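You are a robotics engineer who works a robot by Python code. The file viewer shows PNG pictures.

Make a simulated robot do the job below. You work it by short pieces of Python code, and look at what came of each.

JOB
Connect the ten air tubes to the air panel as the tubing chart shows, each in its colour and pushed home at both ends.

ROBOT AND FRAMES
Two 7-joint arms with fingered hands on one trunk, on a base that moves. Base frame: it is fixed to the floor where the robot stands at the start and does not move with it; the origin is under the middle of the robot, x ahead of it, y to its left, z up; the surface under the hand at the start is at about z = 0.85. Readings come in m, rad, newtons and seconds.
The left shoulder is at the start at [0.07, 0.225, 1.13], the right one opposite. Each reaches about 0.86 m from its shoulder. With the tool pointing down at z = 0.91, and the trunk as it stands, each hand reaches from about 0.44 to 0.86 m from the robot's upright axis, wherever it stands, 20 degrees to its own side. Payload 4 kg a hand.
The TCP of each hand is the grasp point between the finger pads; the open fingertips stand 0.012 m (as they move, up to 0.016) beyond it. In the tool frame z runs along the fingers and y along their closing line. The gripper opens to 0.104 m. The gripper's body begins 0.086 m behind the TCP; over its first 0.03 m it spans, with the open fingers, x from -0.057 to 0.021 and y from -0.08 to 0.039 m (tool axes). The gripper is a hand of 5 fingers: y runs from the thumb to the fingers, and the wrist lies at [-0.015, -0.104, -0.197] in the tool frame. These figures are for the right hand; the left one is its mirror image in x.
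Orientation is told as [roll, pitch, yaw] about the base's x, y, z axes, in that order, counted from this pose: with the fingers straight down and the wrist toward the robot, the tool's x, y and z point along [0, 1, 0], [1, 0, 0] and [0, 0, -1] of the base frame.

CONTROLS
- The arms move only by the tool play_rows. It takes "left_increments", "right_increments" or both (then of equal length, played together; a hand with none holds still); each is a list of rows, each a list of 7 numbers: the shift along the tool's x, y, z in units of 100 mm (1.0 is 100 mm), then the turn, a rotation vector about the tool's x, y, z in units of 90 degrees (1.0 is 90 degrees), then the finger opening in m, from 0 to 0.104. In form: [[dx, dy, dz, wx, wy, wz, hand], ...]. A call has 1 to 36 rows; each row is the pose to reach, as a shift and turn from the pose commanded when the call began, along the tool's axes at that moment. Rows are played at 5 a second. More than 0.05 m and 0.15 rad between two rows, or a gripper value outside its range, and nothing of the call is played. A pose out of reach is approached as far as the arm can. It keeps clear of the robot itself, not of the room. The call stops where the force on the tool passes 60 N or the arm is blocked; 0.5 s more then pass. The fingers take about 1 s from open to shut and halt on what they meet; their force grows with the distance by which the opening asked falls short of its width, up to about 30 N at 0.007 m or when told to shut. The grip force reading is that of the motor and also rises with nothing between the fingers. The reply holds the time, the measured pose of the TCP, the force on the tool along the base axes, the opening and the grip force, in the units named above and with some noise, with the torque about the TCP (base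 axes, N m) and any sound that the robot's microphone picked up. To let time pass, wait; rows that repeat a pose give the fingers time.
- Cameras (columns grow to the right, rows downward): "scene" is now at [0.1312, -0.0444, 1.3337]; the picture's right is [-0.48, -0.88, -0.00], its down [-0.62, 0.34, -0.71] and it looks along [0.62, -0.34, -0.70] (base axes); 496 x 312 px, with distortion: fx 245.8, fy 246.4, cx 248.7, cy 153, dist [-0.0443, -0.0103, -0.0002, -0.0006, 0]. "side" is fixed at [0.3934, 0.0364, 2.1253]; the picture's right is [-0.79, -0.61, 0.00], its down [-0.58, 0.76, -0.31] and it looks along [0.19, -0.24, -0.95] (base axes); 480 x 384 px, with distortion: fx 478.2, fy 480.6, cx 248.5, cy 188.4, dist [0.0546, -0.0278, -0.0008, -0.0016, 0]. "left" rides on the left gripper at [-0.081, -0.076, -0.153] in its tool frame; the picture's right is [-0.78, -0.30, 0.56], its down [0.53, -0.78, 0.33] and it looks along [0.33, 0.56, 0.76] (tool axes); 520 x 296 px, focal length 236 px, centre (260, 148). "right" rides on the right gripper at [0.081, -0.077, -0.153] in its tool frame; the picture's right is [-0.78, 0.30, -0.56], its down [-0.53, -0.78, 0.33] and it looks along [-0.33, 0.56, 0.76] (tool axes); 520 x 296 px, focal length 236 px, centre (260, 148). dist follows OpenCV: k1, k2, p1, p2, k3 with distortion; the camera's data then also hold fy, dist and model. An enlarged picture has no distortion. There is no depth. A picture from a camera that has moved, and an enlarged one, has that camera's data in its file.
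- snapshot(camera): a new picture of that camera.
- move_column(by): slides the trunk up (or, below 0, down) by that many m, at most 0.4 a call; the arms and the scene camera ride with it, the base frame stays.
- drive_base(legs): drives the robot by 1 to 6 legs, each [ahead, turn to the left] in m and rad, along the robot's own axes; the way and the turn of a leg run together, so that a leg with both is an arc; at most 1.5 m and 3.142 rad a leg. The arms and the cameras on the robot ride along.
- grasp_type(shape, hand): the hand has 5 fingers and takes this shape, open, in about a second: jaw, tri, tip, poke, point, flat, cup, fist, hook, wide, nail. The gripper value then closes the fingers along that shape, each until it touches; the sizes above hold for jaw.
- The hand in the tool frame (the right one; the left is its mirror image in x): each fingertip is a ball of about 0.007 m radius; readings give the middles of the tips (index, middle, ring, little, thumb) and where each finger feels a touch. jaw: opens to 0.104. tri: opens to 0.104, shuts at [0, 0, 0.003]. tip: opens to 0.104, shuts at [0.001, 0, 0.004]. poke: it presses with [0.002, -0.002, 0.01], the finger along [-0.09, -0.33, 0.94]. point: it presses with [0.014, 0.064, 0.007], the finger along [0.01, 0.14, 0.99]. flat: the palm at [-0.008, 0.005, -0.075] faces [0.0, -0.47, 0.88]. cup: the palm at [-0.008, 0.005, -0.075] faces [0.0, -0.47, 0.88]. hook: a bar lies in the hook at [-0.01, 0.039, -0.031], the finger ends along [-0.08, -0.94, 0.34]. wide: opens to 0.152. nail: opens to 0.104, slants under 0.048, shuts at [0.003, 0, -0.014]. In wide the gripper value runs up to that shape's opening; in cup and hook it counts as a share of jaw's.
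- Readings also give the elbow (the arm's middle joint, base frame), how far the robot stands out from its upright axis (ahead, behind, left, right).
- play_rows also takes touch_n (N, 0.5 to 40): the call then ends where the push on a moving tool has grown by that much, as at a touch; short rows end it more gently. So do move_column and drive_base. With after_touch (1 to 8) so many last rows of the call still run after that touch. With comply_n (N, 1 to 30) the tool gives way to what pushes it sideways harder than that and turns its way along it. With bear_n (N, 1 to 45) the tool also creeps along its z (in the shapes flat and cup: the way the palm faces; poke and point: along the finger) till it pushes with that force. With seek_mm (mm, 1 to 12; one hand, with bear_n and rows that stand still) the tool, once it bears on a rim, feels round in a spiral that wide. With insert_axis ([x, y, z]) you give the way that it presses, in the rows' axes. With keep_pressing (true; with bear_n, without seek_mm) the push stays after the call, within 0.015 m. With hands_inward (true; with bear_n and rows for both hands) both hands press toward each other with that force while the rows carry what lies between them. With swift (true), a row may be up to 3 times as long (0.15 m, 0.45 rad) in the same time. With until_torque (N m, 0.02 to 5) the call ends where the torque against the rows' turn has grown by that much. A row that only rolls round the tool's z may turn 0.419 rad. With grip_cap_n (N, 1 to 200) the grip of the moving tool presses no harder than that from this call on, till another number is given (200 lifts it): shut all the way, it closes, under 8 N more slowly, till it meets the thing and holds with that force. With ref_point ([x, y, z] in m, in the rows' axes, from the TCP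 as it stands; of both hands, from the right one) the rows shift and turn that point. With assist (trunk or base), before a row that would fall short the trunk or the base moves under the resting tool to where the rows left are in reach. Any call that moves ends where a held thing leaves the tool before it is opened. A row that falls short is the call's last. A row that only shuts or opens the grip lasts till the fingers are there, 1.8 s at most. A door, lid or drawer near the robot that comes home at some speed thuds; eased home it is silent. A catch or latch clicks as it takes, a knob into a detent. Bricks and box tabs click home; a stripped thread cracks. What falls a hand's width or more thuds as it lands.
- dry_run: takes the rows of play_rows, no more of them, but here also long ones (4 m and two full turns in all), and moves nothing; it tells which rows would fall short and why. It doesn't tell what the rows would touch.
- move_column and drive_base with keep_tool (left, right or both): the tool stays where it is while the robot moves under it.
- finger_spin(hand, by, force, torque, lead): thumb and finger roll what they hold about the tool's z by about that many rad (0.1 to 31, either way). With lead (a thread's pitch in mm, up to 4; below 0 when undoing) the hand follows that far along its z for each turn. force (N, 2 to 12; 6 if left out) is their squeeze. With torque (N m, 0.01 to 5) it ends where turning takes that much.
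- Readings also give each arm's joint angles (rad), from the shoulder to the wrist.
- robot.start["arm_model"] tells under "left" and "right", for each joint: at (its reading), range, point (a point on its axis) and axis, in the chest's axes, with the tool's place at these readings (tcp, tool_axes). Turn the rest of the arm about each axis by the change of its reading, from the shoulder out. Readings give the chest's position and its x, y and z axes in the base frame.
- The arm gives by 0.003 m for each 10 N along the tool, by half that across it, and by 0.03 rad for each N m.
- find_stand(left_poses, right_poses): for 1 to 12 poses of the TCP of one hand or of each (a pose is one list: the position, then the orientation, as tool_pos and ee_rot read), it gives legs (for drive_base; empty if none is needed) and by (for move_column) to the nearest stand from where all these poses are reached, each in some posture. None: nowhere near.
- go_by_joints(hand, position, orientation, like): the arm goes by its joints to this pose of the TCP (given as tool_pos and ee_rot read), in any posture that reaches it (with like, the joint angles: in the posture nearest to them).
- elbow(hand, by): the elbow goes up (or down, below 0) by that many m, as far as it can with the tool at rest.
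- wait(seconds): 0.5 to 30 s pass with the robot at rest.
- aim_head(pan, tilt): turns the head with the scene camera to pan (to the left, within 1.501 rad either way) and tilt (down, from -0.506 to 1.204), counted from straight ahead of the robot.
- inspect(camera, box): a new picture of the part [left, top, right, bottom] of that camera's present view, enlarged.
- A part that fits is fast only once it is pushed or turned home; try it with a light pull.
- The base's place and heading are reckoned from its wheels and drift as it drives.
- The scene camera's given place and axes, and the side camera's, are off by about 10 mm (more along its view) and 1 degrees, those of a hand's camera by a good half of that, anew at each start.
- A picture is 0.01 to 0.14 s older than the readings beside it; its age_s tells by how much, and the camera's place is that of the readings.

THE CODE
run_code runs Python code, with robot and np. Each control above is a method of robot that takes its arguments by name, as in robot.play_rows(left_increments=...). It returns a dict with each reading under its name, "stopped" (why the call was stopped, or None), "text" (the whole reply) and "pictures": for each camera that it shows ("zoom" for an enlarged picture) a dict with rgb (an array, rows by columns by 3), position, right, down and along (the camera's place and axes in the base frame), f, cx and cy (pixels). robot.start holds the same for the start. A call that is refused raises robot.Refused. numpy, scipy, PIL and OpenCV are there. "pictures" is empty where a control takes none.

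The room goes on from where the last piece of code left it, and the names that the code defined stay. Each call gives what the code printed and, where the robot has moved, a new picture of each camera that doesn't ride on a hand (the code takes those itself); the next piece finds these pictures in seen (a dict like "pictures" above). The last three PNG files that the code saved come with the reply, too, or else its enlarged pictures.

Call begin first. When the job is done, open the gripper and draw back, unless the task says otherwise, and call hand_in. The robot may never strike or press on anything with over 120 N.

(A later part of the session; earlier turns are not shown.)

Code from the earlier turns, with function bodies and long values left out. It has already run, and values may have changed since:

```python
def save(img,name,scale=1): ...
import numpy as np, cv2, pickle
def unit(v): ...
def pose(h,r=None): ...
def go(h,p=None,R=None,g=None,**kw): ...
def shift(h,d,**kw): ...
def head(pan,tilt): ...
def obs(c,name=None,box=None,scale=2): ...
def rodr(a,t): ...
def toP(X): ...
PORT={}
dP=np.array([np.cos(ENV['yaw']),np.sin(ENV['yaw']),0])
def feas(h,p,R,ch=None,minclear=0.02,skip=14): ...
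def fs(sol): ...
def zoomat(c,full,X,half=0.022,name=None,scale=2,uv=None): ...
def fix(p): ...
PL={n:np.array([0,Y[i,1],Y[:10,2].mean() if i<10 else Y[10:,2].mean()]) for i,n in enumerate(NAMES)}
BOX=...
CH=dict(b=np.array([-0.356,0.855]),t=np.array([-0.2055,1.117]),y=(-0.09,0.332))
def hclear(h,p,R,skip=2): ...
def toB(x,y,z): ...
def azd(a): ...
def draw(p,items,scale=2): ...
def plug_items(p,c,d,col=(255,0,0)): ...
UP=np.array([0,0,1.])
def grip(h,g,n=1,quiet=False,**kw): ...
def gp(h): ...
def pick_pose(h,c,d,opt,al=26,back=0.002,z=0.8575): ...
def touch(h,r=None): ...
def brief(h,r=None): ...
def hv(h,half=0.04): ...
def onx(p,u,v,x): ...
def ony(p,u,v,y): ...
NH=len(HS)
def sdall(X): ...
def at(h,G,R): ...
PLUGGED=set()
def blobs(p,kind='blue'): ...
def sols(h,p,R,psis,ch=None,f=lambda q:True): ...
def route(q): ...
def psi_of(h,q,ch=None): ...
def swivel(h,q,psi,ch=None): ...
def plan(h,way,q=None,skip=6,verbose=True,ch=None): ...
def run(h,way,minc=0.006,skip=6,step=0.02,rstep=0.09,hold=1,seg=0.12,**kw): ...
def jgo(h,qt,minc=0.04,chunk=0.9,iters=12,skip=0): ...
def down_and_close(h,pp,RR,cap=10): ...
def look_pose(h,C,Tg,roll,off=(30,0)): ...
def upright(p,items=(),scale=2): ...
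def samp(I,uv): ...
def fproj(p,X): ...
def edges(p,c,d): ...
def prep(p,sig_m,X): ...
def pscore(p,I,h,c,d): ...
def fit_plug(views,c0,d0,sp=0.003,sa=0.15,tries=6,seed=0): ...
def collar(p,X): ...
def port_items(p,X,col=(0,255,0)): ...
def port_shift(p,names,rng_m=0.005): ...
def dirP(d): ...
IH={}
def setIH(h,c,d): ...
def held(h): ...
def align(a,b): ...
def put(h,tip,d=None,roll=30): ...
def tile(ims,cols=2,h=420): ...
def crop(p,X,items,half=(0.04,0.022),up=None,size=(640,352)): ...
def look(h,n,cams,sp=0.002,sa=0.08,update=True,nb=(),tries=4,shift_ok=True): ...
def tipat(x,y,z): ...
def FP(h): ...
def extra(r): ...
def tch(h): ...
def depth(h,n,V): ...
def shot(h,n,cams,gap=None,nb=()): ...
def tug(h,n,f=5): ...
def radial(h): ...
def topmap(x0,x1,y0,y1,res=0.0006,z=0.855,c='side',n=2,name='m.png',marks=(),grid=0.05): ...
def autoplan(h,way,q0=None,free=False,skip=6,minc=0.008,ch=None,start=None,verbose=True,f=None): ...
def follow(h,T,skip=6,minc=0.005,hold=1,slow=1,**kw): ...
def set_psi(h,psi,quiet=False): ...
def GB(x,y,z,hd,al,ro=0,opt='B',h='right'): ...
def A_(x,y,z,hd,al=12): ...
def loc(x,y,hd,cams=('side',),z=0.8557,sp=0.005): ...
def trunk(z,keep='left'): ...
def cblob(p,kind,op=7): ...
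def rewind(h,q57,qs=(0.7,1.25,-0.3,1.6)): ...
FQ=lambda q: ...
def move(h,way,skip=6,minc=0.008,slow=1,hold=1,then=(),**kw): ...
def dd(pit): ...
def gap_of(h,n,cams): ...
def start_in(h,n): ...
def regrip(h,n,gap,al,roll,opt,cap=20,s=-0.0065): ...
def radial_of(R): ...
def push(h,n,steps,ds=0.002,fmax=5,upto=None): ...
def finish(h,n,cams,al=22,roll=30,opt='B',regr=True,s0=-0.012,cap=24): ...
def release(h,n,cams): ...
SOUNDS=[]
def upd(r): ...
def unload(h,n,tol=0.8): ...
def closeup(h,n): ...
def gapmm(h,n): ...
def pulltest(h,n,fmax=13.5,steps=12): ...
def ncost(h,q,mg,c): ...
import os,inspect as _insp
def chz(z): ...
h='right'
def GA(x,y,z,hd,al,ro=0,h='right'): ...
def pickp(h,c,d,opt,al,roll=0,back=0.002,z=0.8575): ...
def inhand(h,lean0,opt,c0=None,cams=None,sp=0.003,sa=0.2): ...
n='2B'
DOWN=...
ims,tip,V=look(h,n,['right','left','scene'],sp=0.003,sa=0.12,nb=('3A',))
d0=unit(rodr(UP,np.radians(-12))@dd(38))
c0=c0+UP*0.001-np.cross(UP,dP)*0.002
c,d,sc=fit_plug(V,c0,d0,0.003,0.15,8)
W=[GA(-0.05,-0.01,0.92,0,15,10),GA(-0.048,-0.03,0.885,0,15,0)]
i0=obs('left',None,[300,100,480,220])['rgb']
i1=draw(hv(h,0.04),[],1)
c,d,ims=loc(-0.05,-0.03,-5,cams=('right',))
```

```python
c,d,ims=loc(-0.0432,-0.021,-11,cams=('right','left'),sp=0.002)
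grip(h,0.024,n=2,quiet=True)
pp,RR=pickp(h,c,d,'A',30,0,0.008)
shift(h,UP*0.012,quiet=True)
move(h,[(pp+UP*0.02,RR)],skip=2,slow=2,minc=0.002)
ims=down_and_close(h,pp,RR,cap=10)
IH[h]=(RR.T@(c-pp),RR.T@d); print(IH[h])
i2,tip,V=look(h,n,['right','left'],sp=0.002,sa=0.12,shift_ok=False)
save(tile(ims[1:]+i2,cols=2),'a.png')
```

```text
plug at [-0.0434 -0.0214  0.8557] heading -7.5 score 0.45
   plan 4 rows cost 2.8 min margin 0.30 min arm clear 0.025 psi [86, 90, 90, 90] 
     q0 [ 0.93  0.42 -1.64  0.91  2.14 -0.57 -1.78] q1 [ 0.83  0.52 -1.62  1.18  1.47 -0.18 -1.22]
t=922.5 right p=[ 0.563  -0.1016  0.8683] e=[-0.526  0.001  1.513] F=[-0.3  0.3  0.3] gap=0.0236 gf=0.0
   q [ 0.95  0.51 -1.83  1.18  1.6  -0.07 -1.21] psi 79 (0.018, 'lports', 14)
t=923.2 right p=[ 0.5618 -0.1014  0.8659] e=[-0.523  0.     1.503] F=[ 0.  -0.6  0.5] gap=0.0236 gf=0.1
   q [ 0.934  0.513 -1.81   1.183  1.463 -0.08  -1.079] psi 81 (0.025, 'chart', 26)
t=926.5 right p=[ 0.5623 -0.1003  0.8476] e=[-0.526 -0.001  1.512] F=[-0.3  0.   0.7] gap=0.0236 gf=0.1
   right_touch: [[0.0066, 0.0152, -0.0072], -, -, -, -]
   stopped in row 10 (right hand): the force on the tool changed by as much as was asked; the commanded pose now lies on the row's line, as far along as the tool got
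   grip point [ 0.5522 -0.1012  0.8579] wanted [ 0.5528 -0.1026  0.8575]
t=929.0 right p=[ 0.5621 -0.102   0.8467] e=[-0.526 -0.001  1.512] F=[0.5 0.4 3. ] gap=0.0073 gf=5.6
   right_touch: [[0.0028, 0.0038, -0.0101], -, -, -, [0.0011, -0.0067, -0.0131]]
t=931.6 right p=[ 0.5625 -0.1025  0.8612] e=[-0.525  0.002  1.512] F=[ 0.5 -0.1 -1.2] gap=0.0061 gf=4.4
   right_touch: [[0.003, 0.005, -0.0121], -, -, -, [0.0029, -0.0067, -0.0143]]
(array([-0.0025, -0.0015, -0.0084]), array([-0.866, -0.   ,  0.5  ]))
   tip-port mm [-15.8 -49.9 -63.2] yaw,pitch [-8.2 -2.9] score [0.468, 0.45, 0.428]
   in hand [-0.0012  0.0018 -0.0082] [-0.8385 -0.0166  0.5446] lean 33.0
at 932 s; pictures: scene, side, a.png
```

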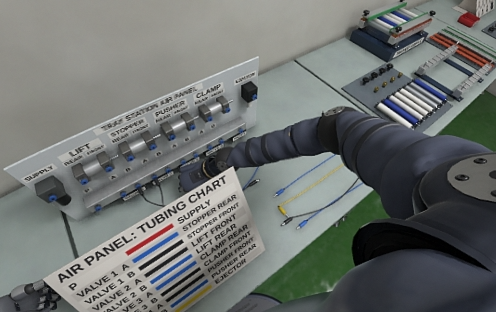

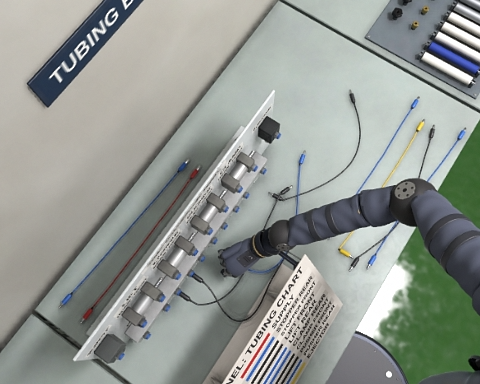

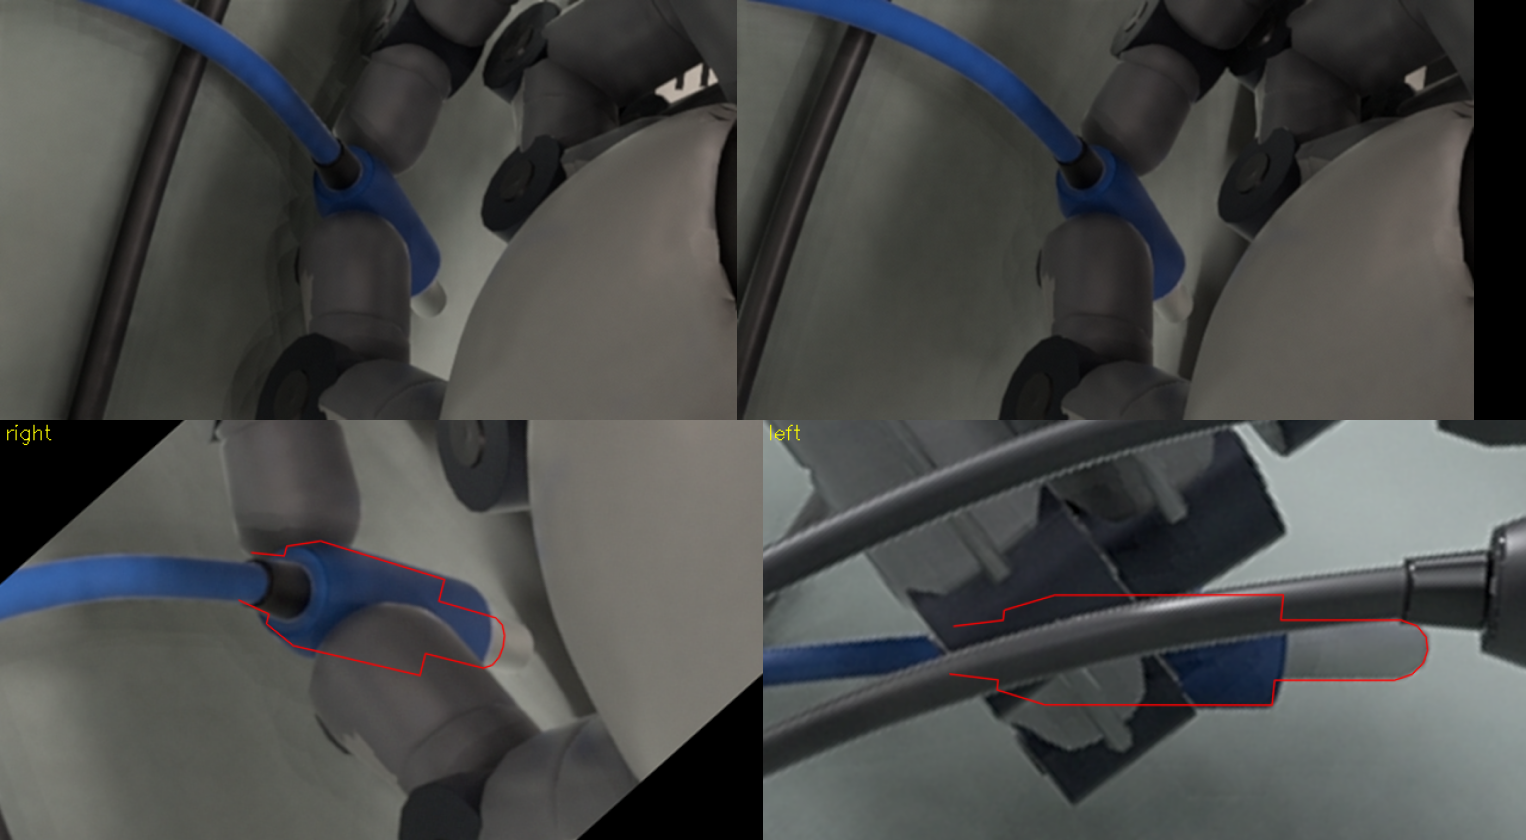

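```python
IH[h]=(np.array([-0.002,-0.0005,-0.0085]),unit([-0.866,0,0.5]))
EY=np.cross(UP,dP)
W=[put(h,PORT[n]-dP*0.02-EY*0.035-UP*0.02,dP,10),put(h,PORT[n]-dP*0.014-EY*0.008,dP,18),put(h,PORT[n]-dP*0.010,dP,18)]
move(h,W,skip=2,slow=2,minc=0.002)
def look(h,n,cams,sp=0.002,sa=0.08,update=True,nb=(),tries=4,shift_ok=True,qmin=0.3):
    c,d=held(h); X=(c+PORT[n])/2 if np.linalg.norm(c-PORT[n])<0.06 else c; V=[]
    for k in cams:
        v=fix(zoomat(k,fix(obs(k)),X,0.03))
        if shift_ok:
            w,s,q=port_shift(v,[n,*nb] if k!=h else [n]); print('  ',k,'shift mm',s.round(1),'q %.2f'%q)
            if q>qmin: v=w
        V.append(v)
    c,d,sc=fit_plug(V,c,d,sp,sa,tries); tip=toP(c+d*0.029)[0]-PL[n]
    print('   tip-port mm',(tip*1000).round(1),'yaw,pitch',dirP(d),'score',[float(s) for s in sc[:3]])
    if update: setIH(h,c,d)
    return [crop(v,X,plug_items(v,c,d)+port_items(v,PORT[n])) for v in V],tip,V
ims,tip,V=look(h,n,['right','left','scene'],sp=0.003,sa=0.2,nb=('3A',),tries=6)
save(tile(ims),'a.png')
```

```text
plan 6 rows cost 4.5 min margin 0.32 min arm clear 0.026 psi [90, 97, 97, 97, 97, 97] 
     q0 [ 0.83  0.51 -1.62  1.15  1.56 -0.17 -1.33] q1 [ 0.78  0.53 -1.44  1.15  2.54 -0.39 -2.3 ]
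t=934.7 right p=[ 0.5666 -0.0508  0.925 ] e=[-0.522 -0.315  1.642] F=[ 0.2  0.  -0.1] gap=0.0061 gf=4.2
   right_touch: [[0.002, 0.0041, -0.0127], -, -, -, [0.0026, -0.0073, -0.014]]
   q [ 0.73  0.52 -1.32  1.15  2.36 -0.43 -2.19] psi 103 (0.015, 'plug2A', 2)
   right shift mm [-0.2 -2.3] q 0.28
   left shift mm [-2.9 -2.4] q 0.49
   scene shift mm [ 4.3 -4.8] q 0.01
   tip-port mm [-7.2  0.7  1.5] yaw,pitch [-0.4 -0.7] score [0.526, 0.526, 0.526]
   in hand [-0.002  -0.     -0.0079] [-0.8628 -0.0136  0.5054] lean 30.4
at 935 s; pictures: scene, side, a.png
```

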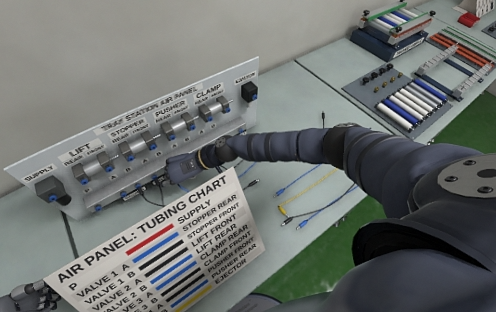

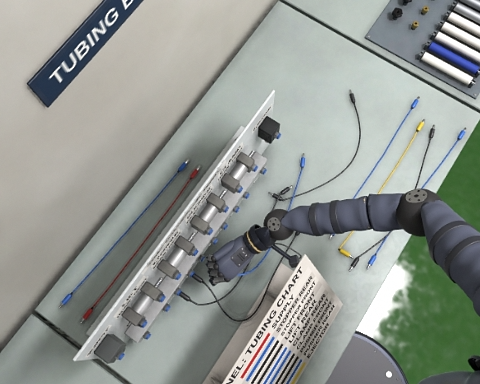

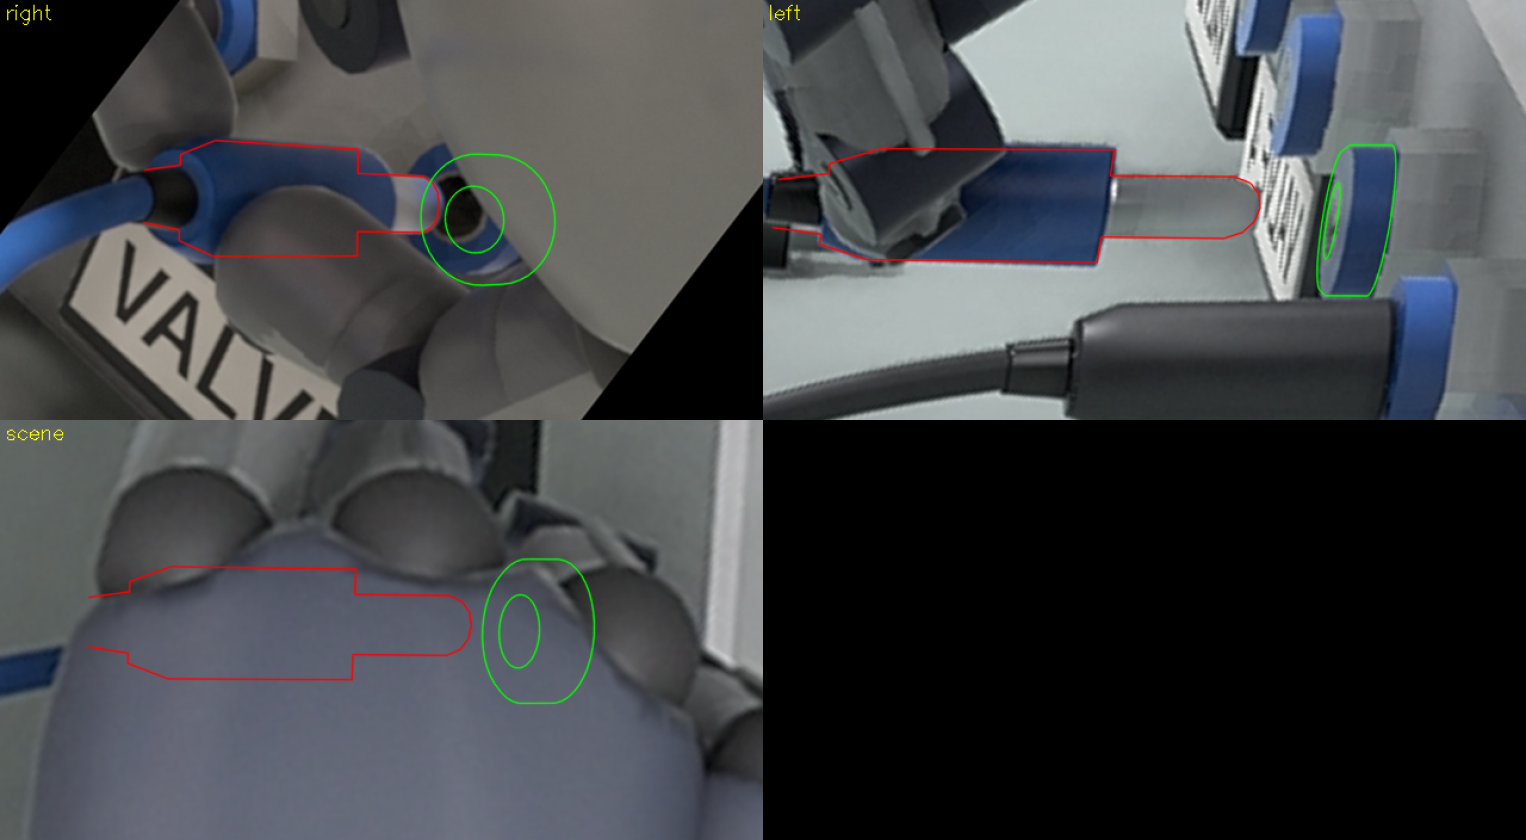

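```python
cams=['right','left']
ims,tip,V=look(h,n,cams,sp=0.002,sa=0.06,nb=('3A',),qmin=0.2)
go(h,*put(h,PORT[n]-dP*0.003,dP,18),step=0.004,hold=3,quiet=True)
ims,tip,V=look(h,n,cams,sp=0.0015,sa=0.05,nb=('3A',),qmin=0.15)
save(tile(ims),'a.png')
```

```text
right shift mm [-0.2 -2.3] q 0.28
   left shift mm [-2.9 -2.4] q 0.49
   tip-port mm [-7.1 -1.2  1.1] yaw,pitch [-1.2 -0.5] score [0.682, 0.682, 0.682]
   in hand [-0.0021 -0.0016 -0.0079] [-0.8658 -0.0264  0.4997] lean 30.0
   right shift mm [ 0. -3.] q 0.22
   left shift mm [-2.6 -2.7] q 0.49
   tip-port mm [-3.3 -0.6 -0.9] yaw,pitch [-0.1 -0.2] score [0.666, 0.666, 0.665]
   in hand [-0.0032 -0.0023 -0.0091] [-0.8613 -0.0276  0.5074] lean 30.5
at 936 s; pictures: scene, side, a.png
```

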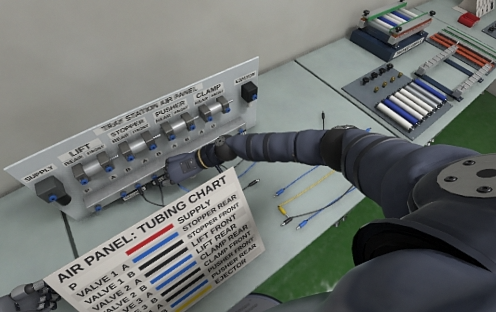

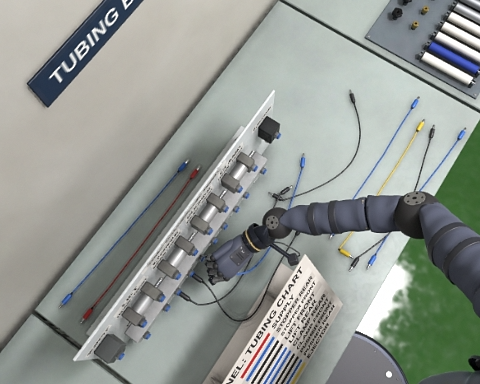

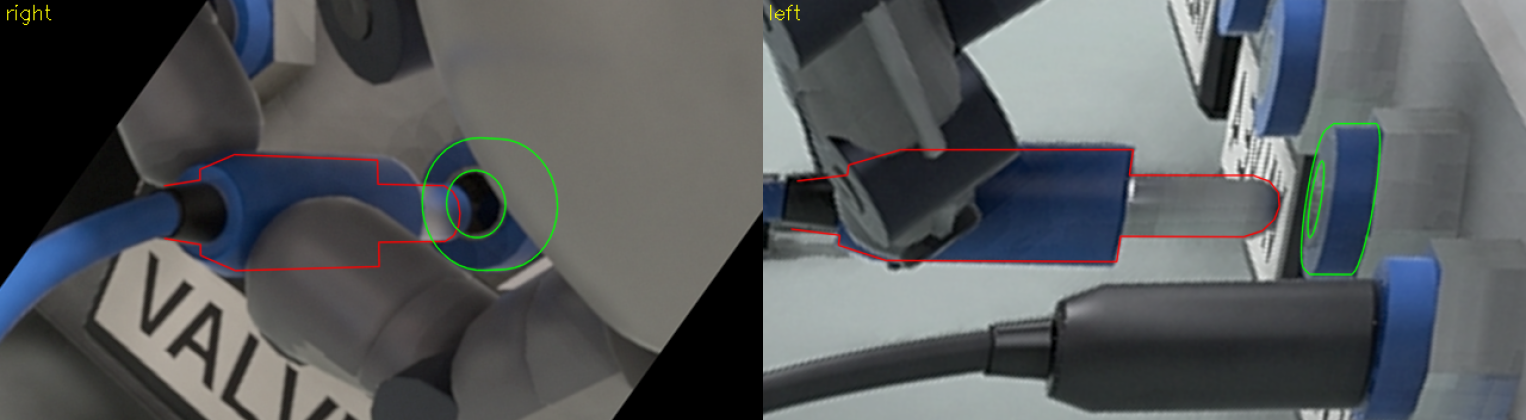

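```python
go(h,*put(h,PORT[n]-dP*0.002,dP,18),step=0.004,hold=3,quiet=True)
s=start_in(h,n)
g,ims=gap_of(h,n,['left']); print(s,g,SOUNDS[-3:])
save(tile(ims+shot(h,n,['right'])),'a.png')
```

```text
push (mm:N) -0.7:0.2 | 1.4:-0.2 | 3.4:0.3 | 5.4:1.8  F [-1.8  0.  -0.2] gf 4.7 gap 0.0065
   push (mm:N) 7.7:2.7 | 8.3:4.1 | 10.7:3.3 | 11.4:5.4 | 12.0:7.1  F [-7.1 -0.5  0. ] gf 13.0 gap 0.0063
False 0.00575 []
at 946 s; pictures: scene, side, a.png
```

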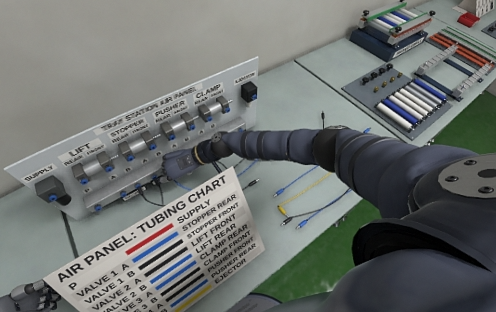

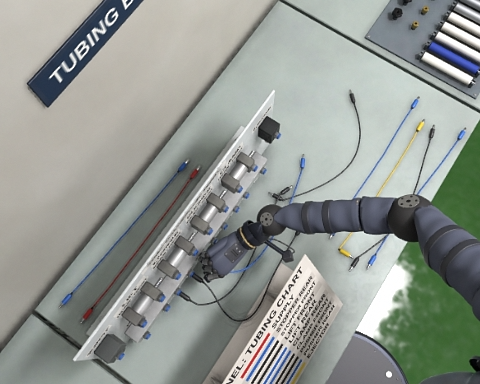

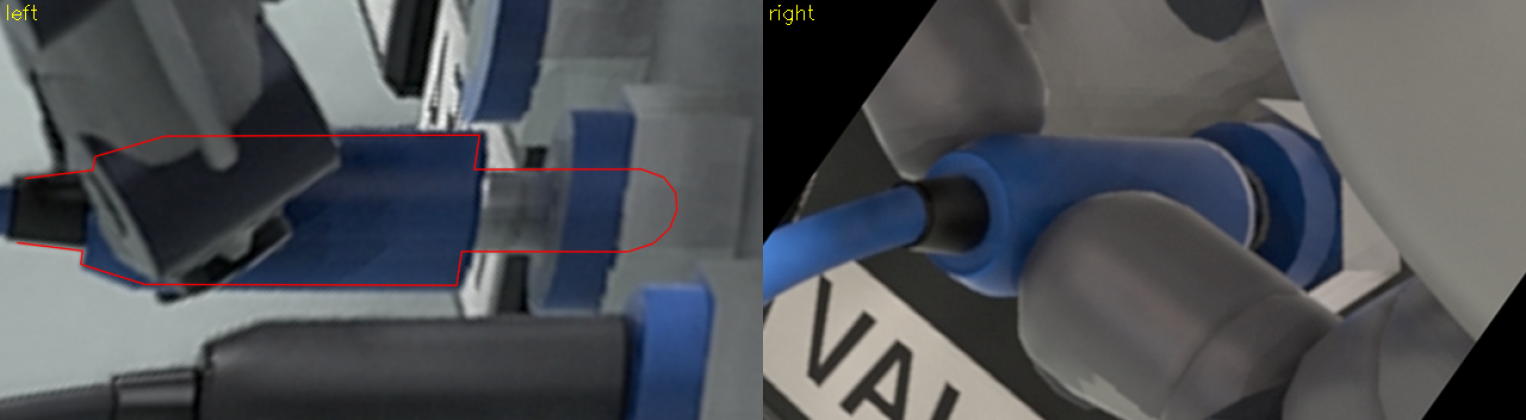

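```python
unload(h,n); grip(h,0.0,n=6,grip_cap_n=22)
s=push(h,n,14,0.0015,fmax=20,upto=0.021)
g,ims=gap_of(h,n,['left']); print(s,g,SOUNDS[-3:],tch(h))
save(tile(ims+shot(h,n,['right'])),'a.png')
```

```text
unloaded [-0.   0.8  0.1]
t=950.7 right p=[ 0.5835 -0.0469  0.924 ] e=[-0.546 -0.31   1.671] F=[ 0.2  1.1 -1.1] gap=0.0062 gf=9.7
   right_touch: [[0.0, 0.0042, -0.0101], -, -, -, [0.0016, -0.0072, -0.0115]]
   ** 957.5 heard: snap
   push (mm:N) 10.6:2.3 | 10.9:5.8 | 11.0:6.9 | 11.7:8.5 | 12.9:9.3 | 13.0:10.3 | 16.0:9.6 heard: snap  F [-9.6  1.8 -1.2] gf 22.3 gap 0.0061
True 0.0012500000000000002 [(957.5, 'heard: snap')]  [[-0.0001, 0.0036, -0.0102], [0.0019, -0.008, -0.0124]]
at 958 s; pictures: scene, side, a.png
```

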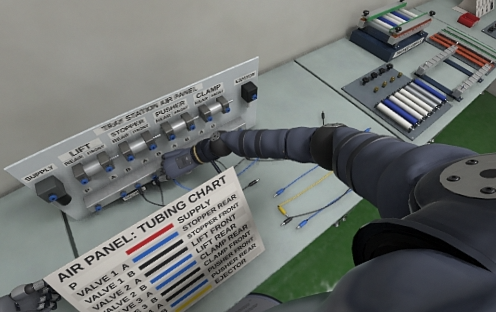

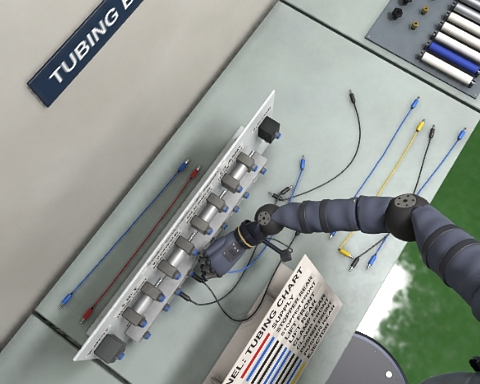

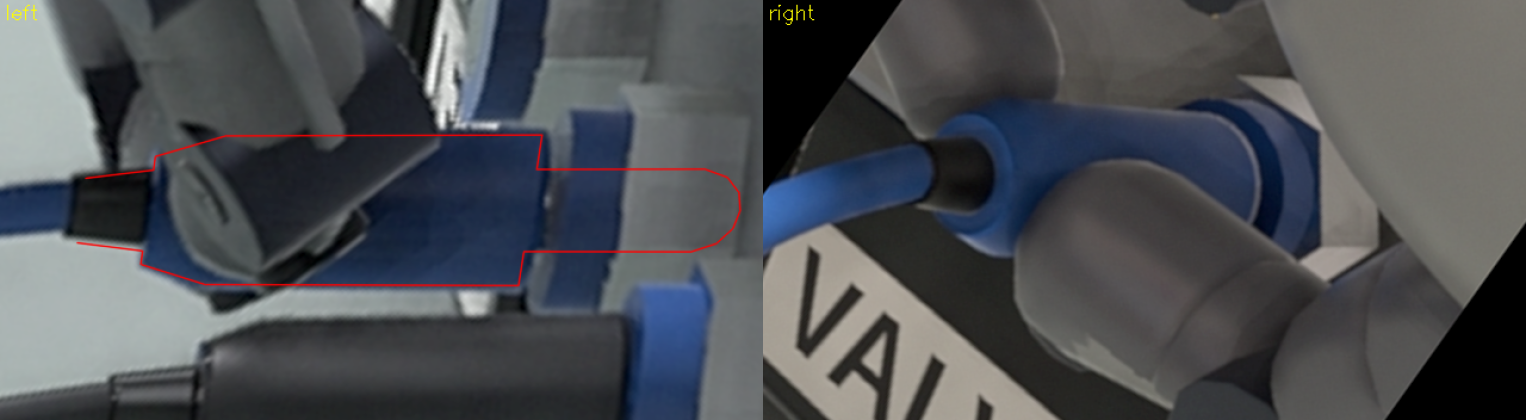

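```python
s=push(h,n,4,0.001,fmax=14)
g,im0=gap_of(h,n,['left']); print('gap',g)
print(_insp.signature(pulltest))
out=pulltest(h,n)
g,im1=gap_of(h,n,['left']); print('gap',g,SOUNDS[-3:])
save(tile(im0+im1),'a.png')
```

```text
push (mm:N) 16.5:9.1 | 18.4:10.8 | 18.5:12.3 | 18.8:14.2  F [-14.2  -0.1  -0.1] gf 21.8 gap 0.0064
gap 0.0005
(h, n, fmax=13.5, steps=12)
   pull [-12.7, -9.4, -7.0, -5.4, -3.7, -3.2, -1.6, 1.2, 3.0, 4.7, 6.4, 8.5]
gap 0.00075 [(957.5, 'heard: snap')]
at 972 s; pictures: scene, side, a.png
```

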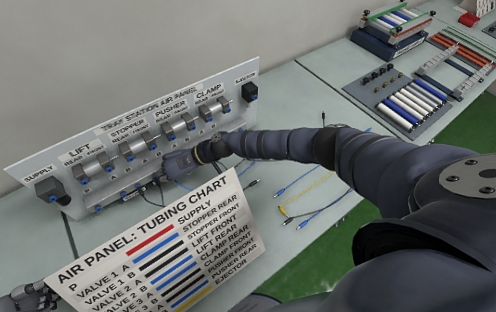

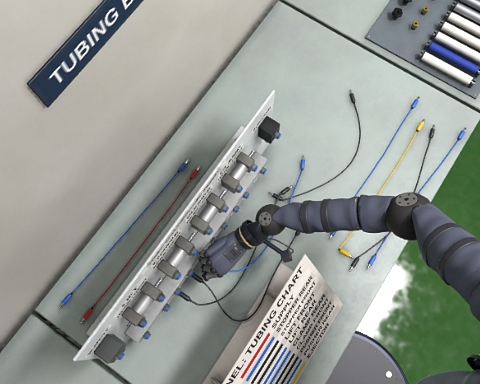

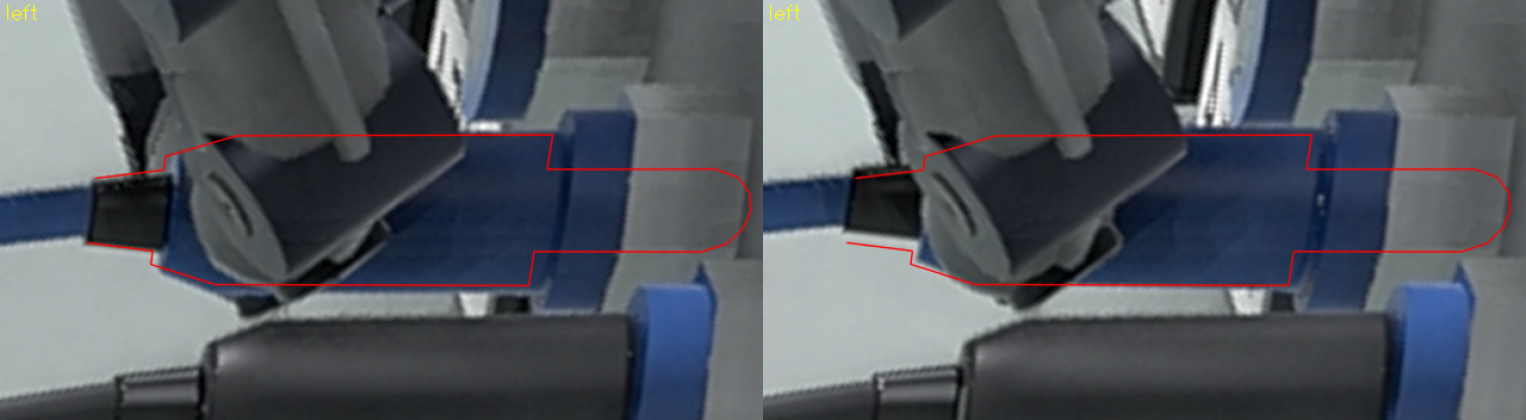

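```python
out=pulltest(h,n,fmax=12.5,steps=5)
g,im1=gap_of(h,n,['left']); print('gap',g,SOUNDS[-3:],tch(h))
save(tile(im1),'a.png')
```

```text
** 976.4 heard: pop
   pull [8.0, 9.6, 9.7, 2.6, -0.0]
gap 0.013500000000000002 [(957.5, 'heard: snap'), (976.4, 'heard: pop')]  [[0.0042, 0.0034, -0.013], [0.0042, -0.0077, -0.0138]]
at 977 s; pictures: scene, side, a.png
```

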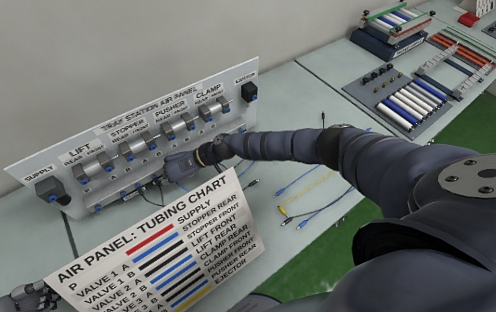

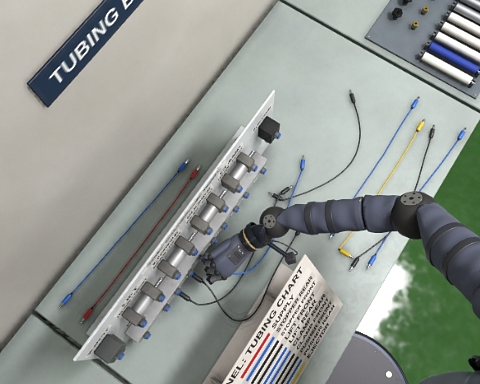

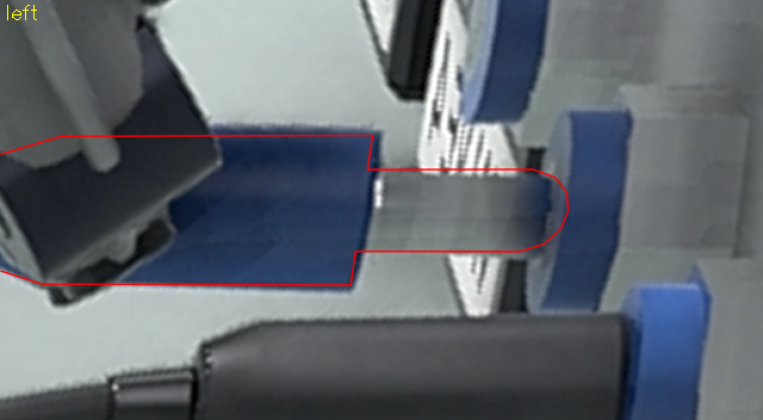

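```python
def home(h,n,cap=22,fend=14.5,maxsteps=22):
    """push to the stop; gives True where a snap was heard"""
    k0=len(SOUNDS); grip(h,0.0,n=5,grip_cap_n=cap,quiet=True); out=[]; F=np.zeros(3); after=0
    for i in range(maxsteps):
        lat=np.clip(np.sign(F[1:])*np.maximum(np.abs(F[1:])-0.8,0)*0.0003,-0.0006,0.0006)
        r=shift(h,dP*0.0018+EY*lat[0]+UP*lat[1],step=0.003,hold=3,quiet=True); F=FP(h); c,d=held(h); x=(toP(c+d*0.029)[0]-PL[n])[0]
        sn=any('snap' in s for t,s in SOUNDS[k0:]); out.append('%.1f:%.1f'%(x*1000,-F[0])+('*' if sn else ''))
        if (sn and -F[0]>fend) or np.linalg.norm(F)>fend+5 or x>0.024: break
    print('   home (mm:N)',' | '.join(out),' F',F.round(1),'gf',r[h+'_grasp_force'],'gap',r[h+'_finger_gap']); return sn
def letgo(h,n,gap=0.02,out=0.026):
    unload(h,n,tol=1.5); grip(h,gap,n=5,quiet=True); PLUGGED.add(n)
    p,R=pose(h); run(h,[(p+radial_of(R)*out-dP*0.003,R)],skip=2,step=0.008,minc=0.0)
s=home(h,n)
g,im1=gap_of(h,n,['left']); print('snap',s,'gap',g,SOUNDS[-3:],tch(h))
if s:
    letgo(h,n); g,im2=gap_of(h,n,['left','right']); im1+=im2; print(g)
save(tile(im1),'a.png')
```

```text
** 989.0 heard: snap
   home (mm:N) 3.9:0.5 | 6.3:2.1 | 6.1:3.3 | 9.2:3.1 | 9.6:4.2 | 10.8:5.4 | 11.6:6.9 | 12.1:8.5 | 13.8:9.6 | 16.5:9.4 | 18.3:8.7* | 18.5:11.4* | 18.5:13.2* | 19.3:17.4*  F [-17.4  -0.4  -0.7] gf 22.2 gap 0.0062
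snap True gap 0.0005 [(957.5, 'heard: snap'), (976.4, 'heard: pop'), (989.0, 'heard: snap')]  [[0.0011, 0.0026, -0.012], [0.0033, -0.0072, -0.0126]]
   unloaded [-0.7  1.6 -4.7]
t=1001.6 right p=[ 0.5883 -0.055   0.946 ] e=[-0.539 -0.312  1.668] F=[-0.2  0.   0.7] gap=0.0203 gf=0.1
   q [ 0.773  0.513 -1.304  1.124  2.318 -0.492 -2.152] psi 104 (0.008, 'uports', 15)
0.003
at 1002 s; pictures: scene, side, a.png
```

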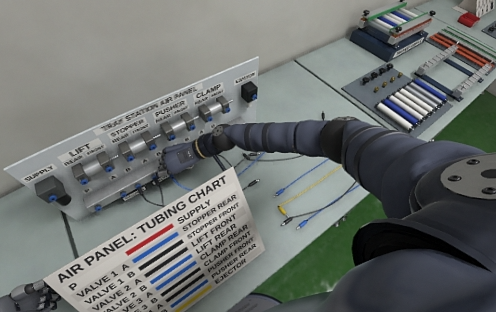

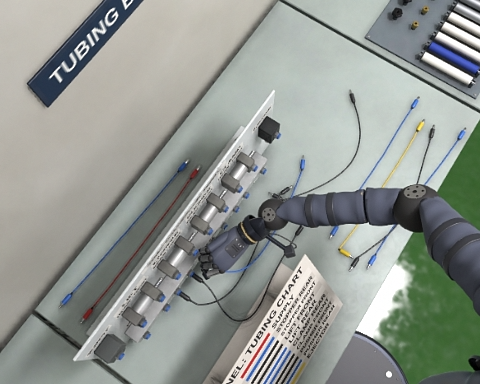

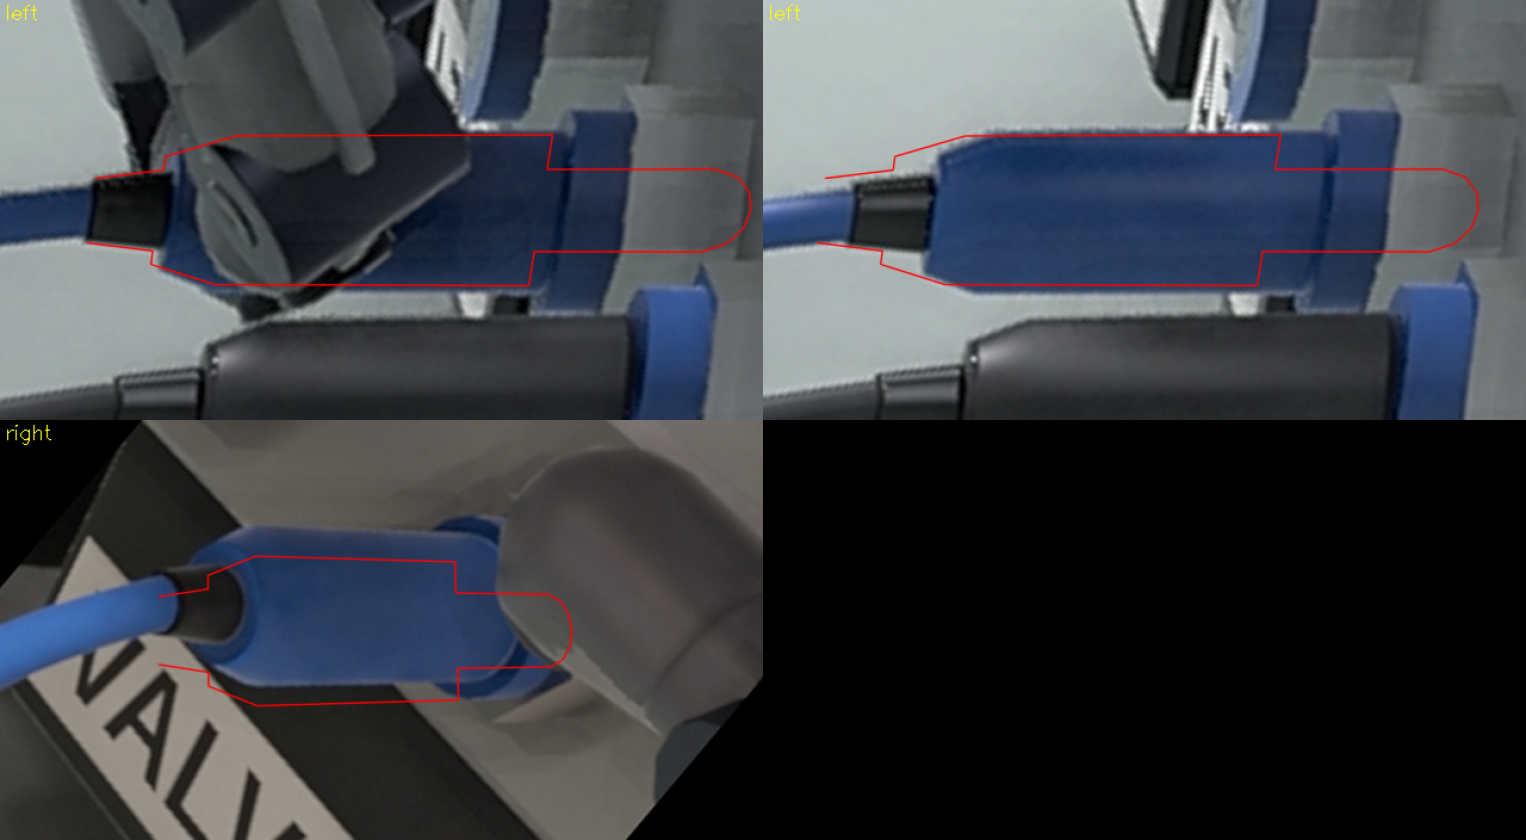

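```python
W=[GA(-0.06,-0.01,0.98,0,25,18),GA(-0.07,-0.16,1.05,0,20,18),GA(-0.10,-0.27,1.10,-30,15,10)]
move(h,W,skip=2,minc=0.003)
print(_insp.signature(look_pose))
for C in ([-0.07,-0.28,1.07],[-0.07,-0.30,1.10]):
  for ro in (-20,-10,0,10,20):
    p,R=look_pose('right',toB(*C),PORT['1A'],ro)[:2]; print(C,ro,toP(p)[0],hclear('right',p,R,0),fs(feas('right',p,R,None,0.02,NH)))
```

```text
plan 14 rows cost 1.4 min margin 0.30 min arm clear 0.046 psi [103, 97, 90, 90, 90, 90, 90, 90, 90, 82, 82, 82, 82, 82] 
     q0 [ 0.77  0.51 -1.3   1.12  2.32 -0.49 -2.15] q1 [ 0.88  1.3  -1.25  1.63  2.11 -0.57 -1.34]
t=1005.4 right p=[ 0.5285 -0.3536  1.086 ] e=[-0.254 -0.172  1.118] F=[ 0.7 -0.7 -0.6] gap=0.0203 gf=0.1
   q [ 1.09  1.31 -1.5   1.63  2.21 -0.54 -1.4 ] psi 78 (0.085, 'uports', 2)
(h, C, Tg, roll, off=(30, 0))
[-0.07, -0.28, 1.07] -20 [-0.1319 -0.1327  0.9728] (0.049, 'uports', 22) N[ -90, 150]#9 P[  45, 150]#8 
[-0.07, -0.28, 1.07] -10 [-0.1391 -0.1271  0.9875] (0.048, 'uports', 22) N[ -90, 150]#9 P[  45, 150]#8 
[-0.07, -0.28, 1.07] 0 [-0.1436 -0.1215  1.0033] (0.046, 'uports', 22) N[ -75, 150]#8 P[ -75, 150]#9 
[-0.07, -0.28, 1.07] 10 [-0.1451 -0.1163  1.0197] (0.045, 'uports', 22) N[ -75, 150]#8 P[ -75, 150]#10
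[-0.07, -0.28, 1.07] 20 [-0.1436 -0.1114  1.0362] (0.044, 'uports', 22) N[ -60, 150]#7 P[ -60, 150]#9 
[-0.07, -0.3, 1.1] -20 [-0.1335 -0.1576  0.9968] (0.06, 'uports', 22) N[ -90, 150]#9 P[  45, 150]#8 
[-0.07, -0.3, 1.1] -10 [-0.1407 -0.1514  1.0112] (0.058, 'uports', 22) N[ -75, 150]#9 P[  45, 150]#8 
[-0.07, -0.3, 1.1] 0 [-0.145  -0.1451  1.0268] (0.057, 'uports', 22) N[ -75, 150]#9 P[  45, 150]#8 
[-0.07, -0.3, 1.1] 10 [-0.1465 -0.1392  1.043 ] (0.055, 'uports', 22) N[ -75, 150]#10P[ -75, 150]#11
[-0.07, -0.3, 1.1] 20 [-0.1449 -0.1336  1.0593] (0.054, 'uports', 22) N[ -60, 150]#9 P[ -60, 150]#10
at 1005 s; pictures: scene, side
```

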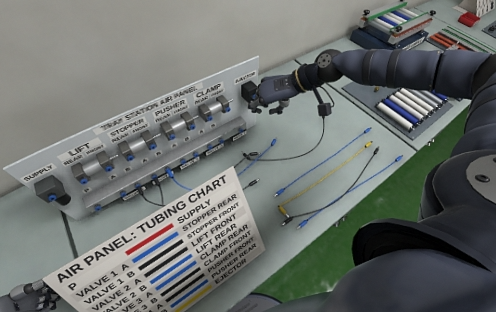

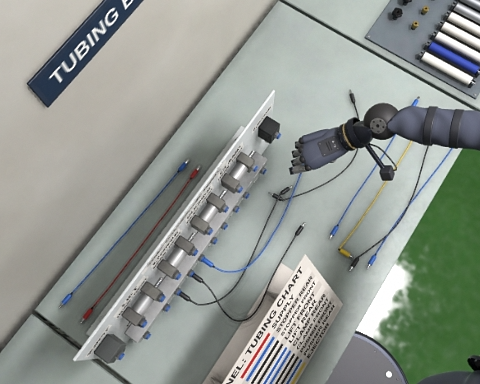

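```python
h='left'
head(0.35,0.8)
sc=fix(obs('scene')); 
for k,v in BOX.items(): print(k,v)
print(CH)
for al in (-28,-20):
  for ro in (0,):
    for x in (0.179,0.249):
        p,R=GA(x,0.30,0.8575,90,al,ro,'left'); 
        print(x,al,ro,hclear(h,p,R,2),*[fs(feas(h,p,R,chz(z),0.01,NH)) for z in (1.13,1.25,1.42)],sep=' | ')
save(sc['rgb'],'a.png',3)
```

```text
plate ([0.053, -0.362, 0.8], [0.064, 0.342, 1.162])
upper ([0.013, -0.3, 1.042], [0.055, 0.27, 1.08])
uports ([0.0, -0.32, 1.053], [0.02, 0.31, 1.071])
filter ([0.015, 0.285, 1.0], [0.055, 0.315, 1.05])
lower ([0.013, -0.28, 0.87], [0.055, 0.275, 0.948])
lports ([0.0, -0.265, 0.922], [0.02, 0.26, 0.94])
foot ([0.055, -0.36, 0.8], [0.153, 0.34, 0.857])
wall ([0.3, -3, 0], [1, 3, 3])
table ([-0.425, -3, 0.8], [1, 3, 0.85])
chartbase ([-0.36, -0.09, 0.8], [-0.163, 0.332, 0.855])
stand2 ([-0.025, 0.65, 0.8], [0.17, 1.1, 1.13])
sup ([0.013, 0.275, 1.039], [0.055, 0.325, 1.084])
ej ([0.013, -0.335, 1.039], [0.055, -0.285, 1.084])
{'b': array([-0.356,  0.855]), 't': array([-0.2055,  1.117 ]), 'y': (-0.09, 0.332)}
0.179 | -28 | 0 | (0.012, 'plate', 22) | N[  60, 150]#7 P[  75, 150]#6  | N[  60, 150]#7 P[  45,  60]#2  |                               
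0.249 | -28 | 0 | (-0.003, 'wall', 4) |                                |                                |                               
0.179 | -20 | 0 | (0.004, 'plate', 21) |                                |                                |                               
0.249 | -20 | 0 | (-0.003, 'wall', 4) |                                |                                |
at 1007 s; pictures: scene, side, a.png
```

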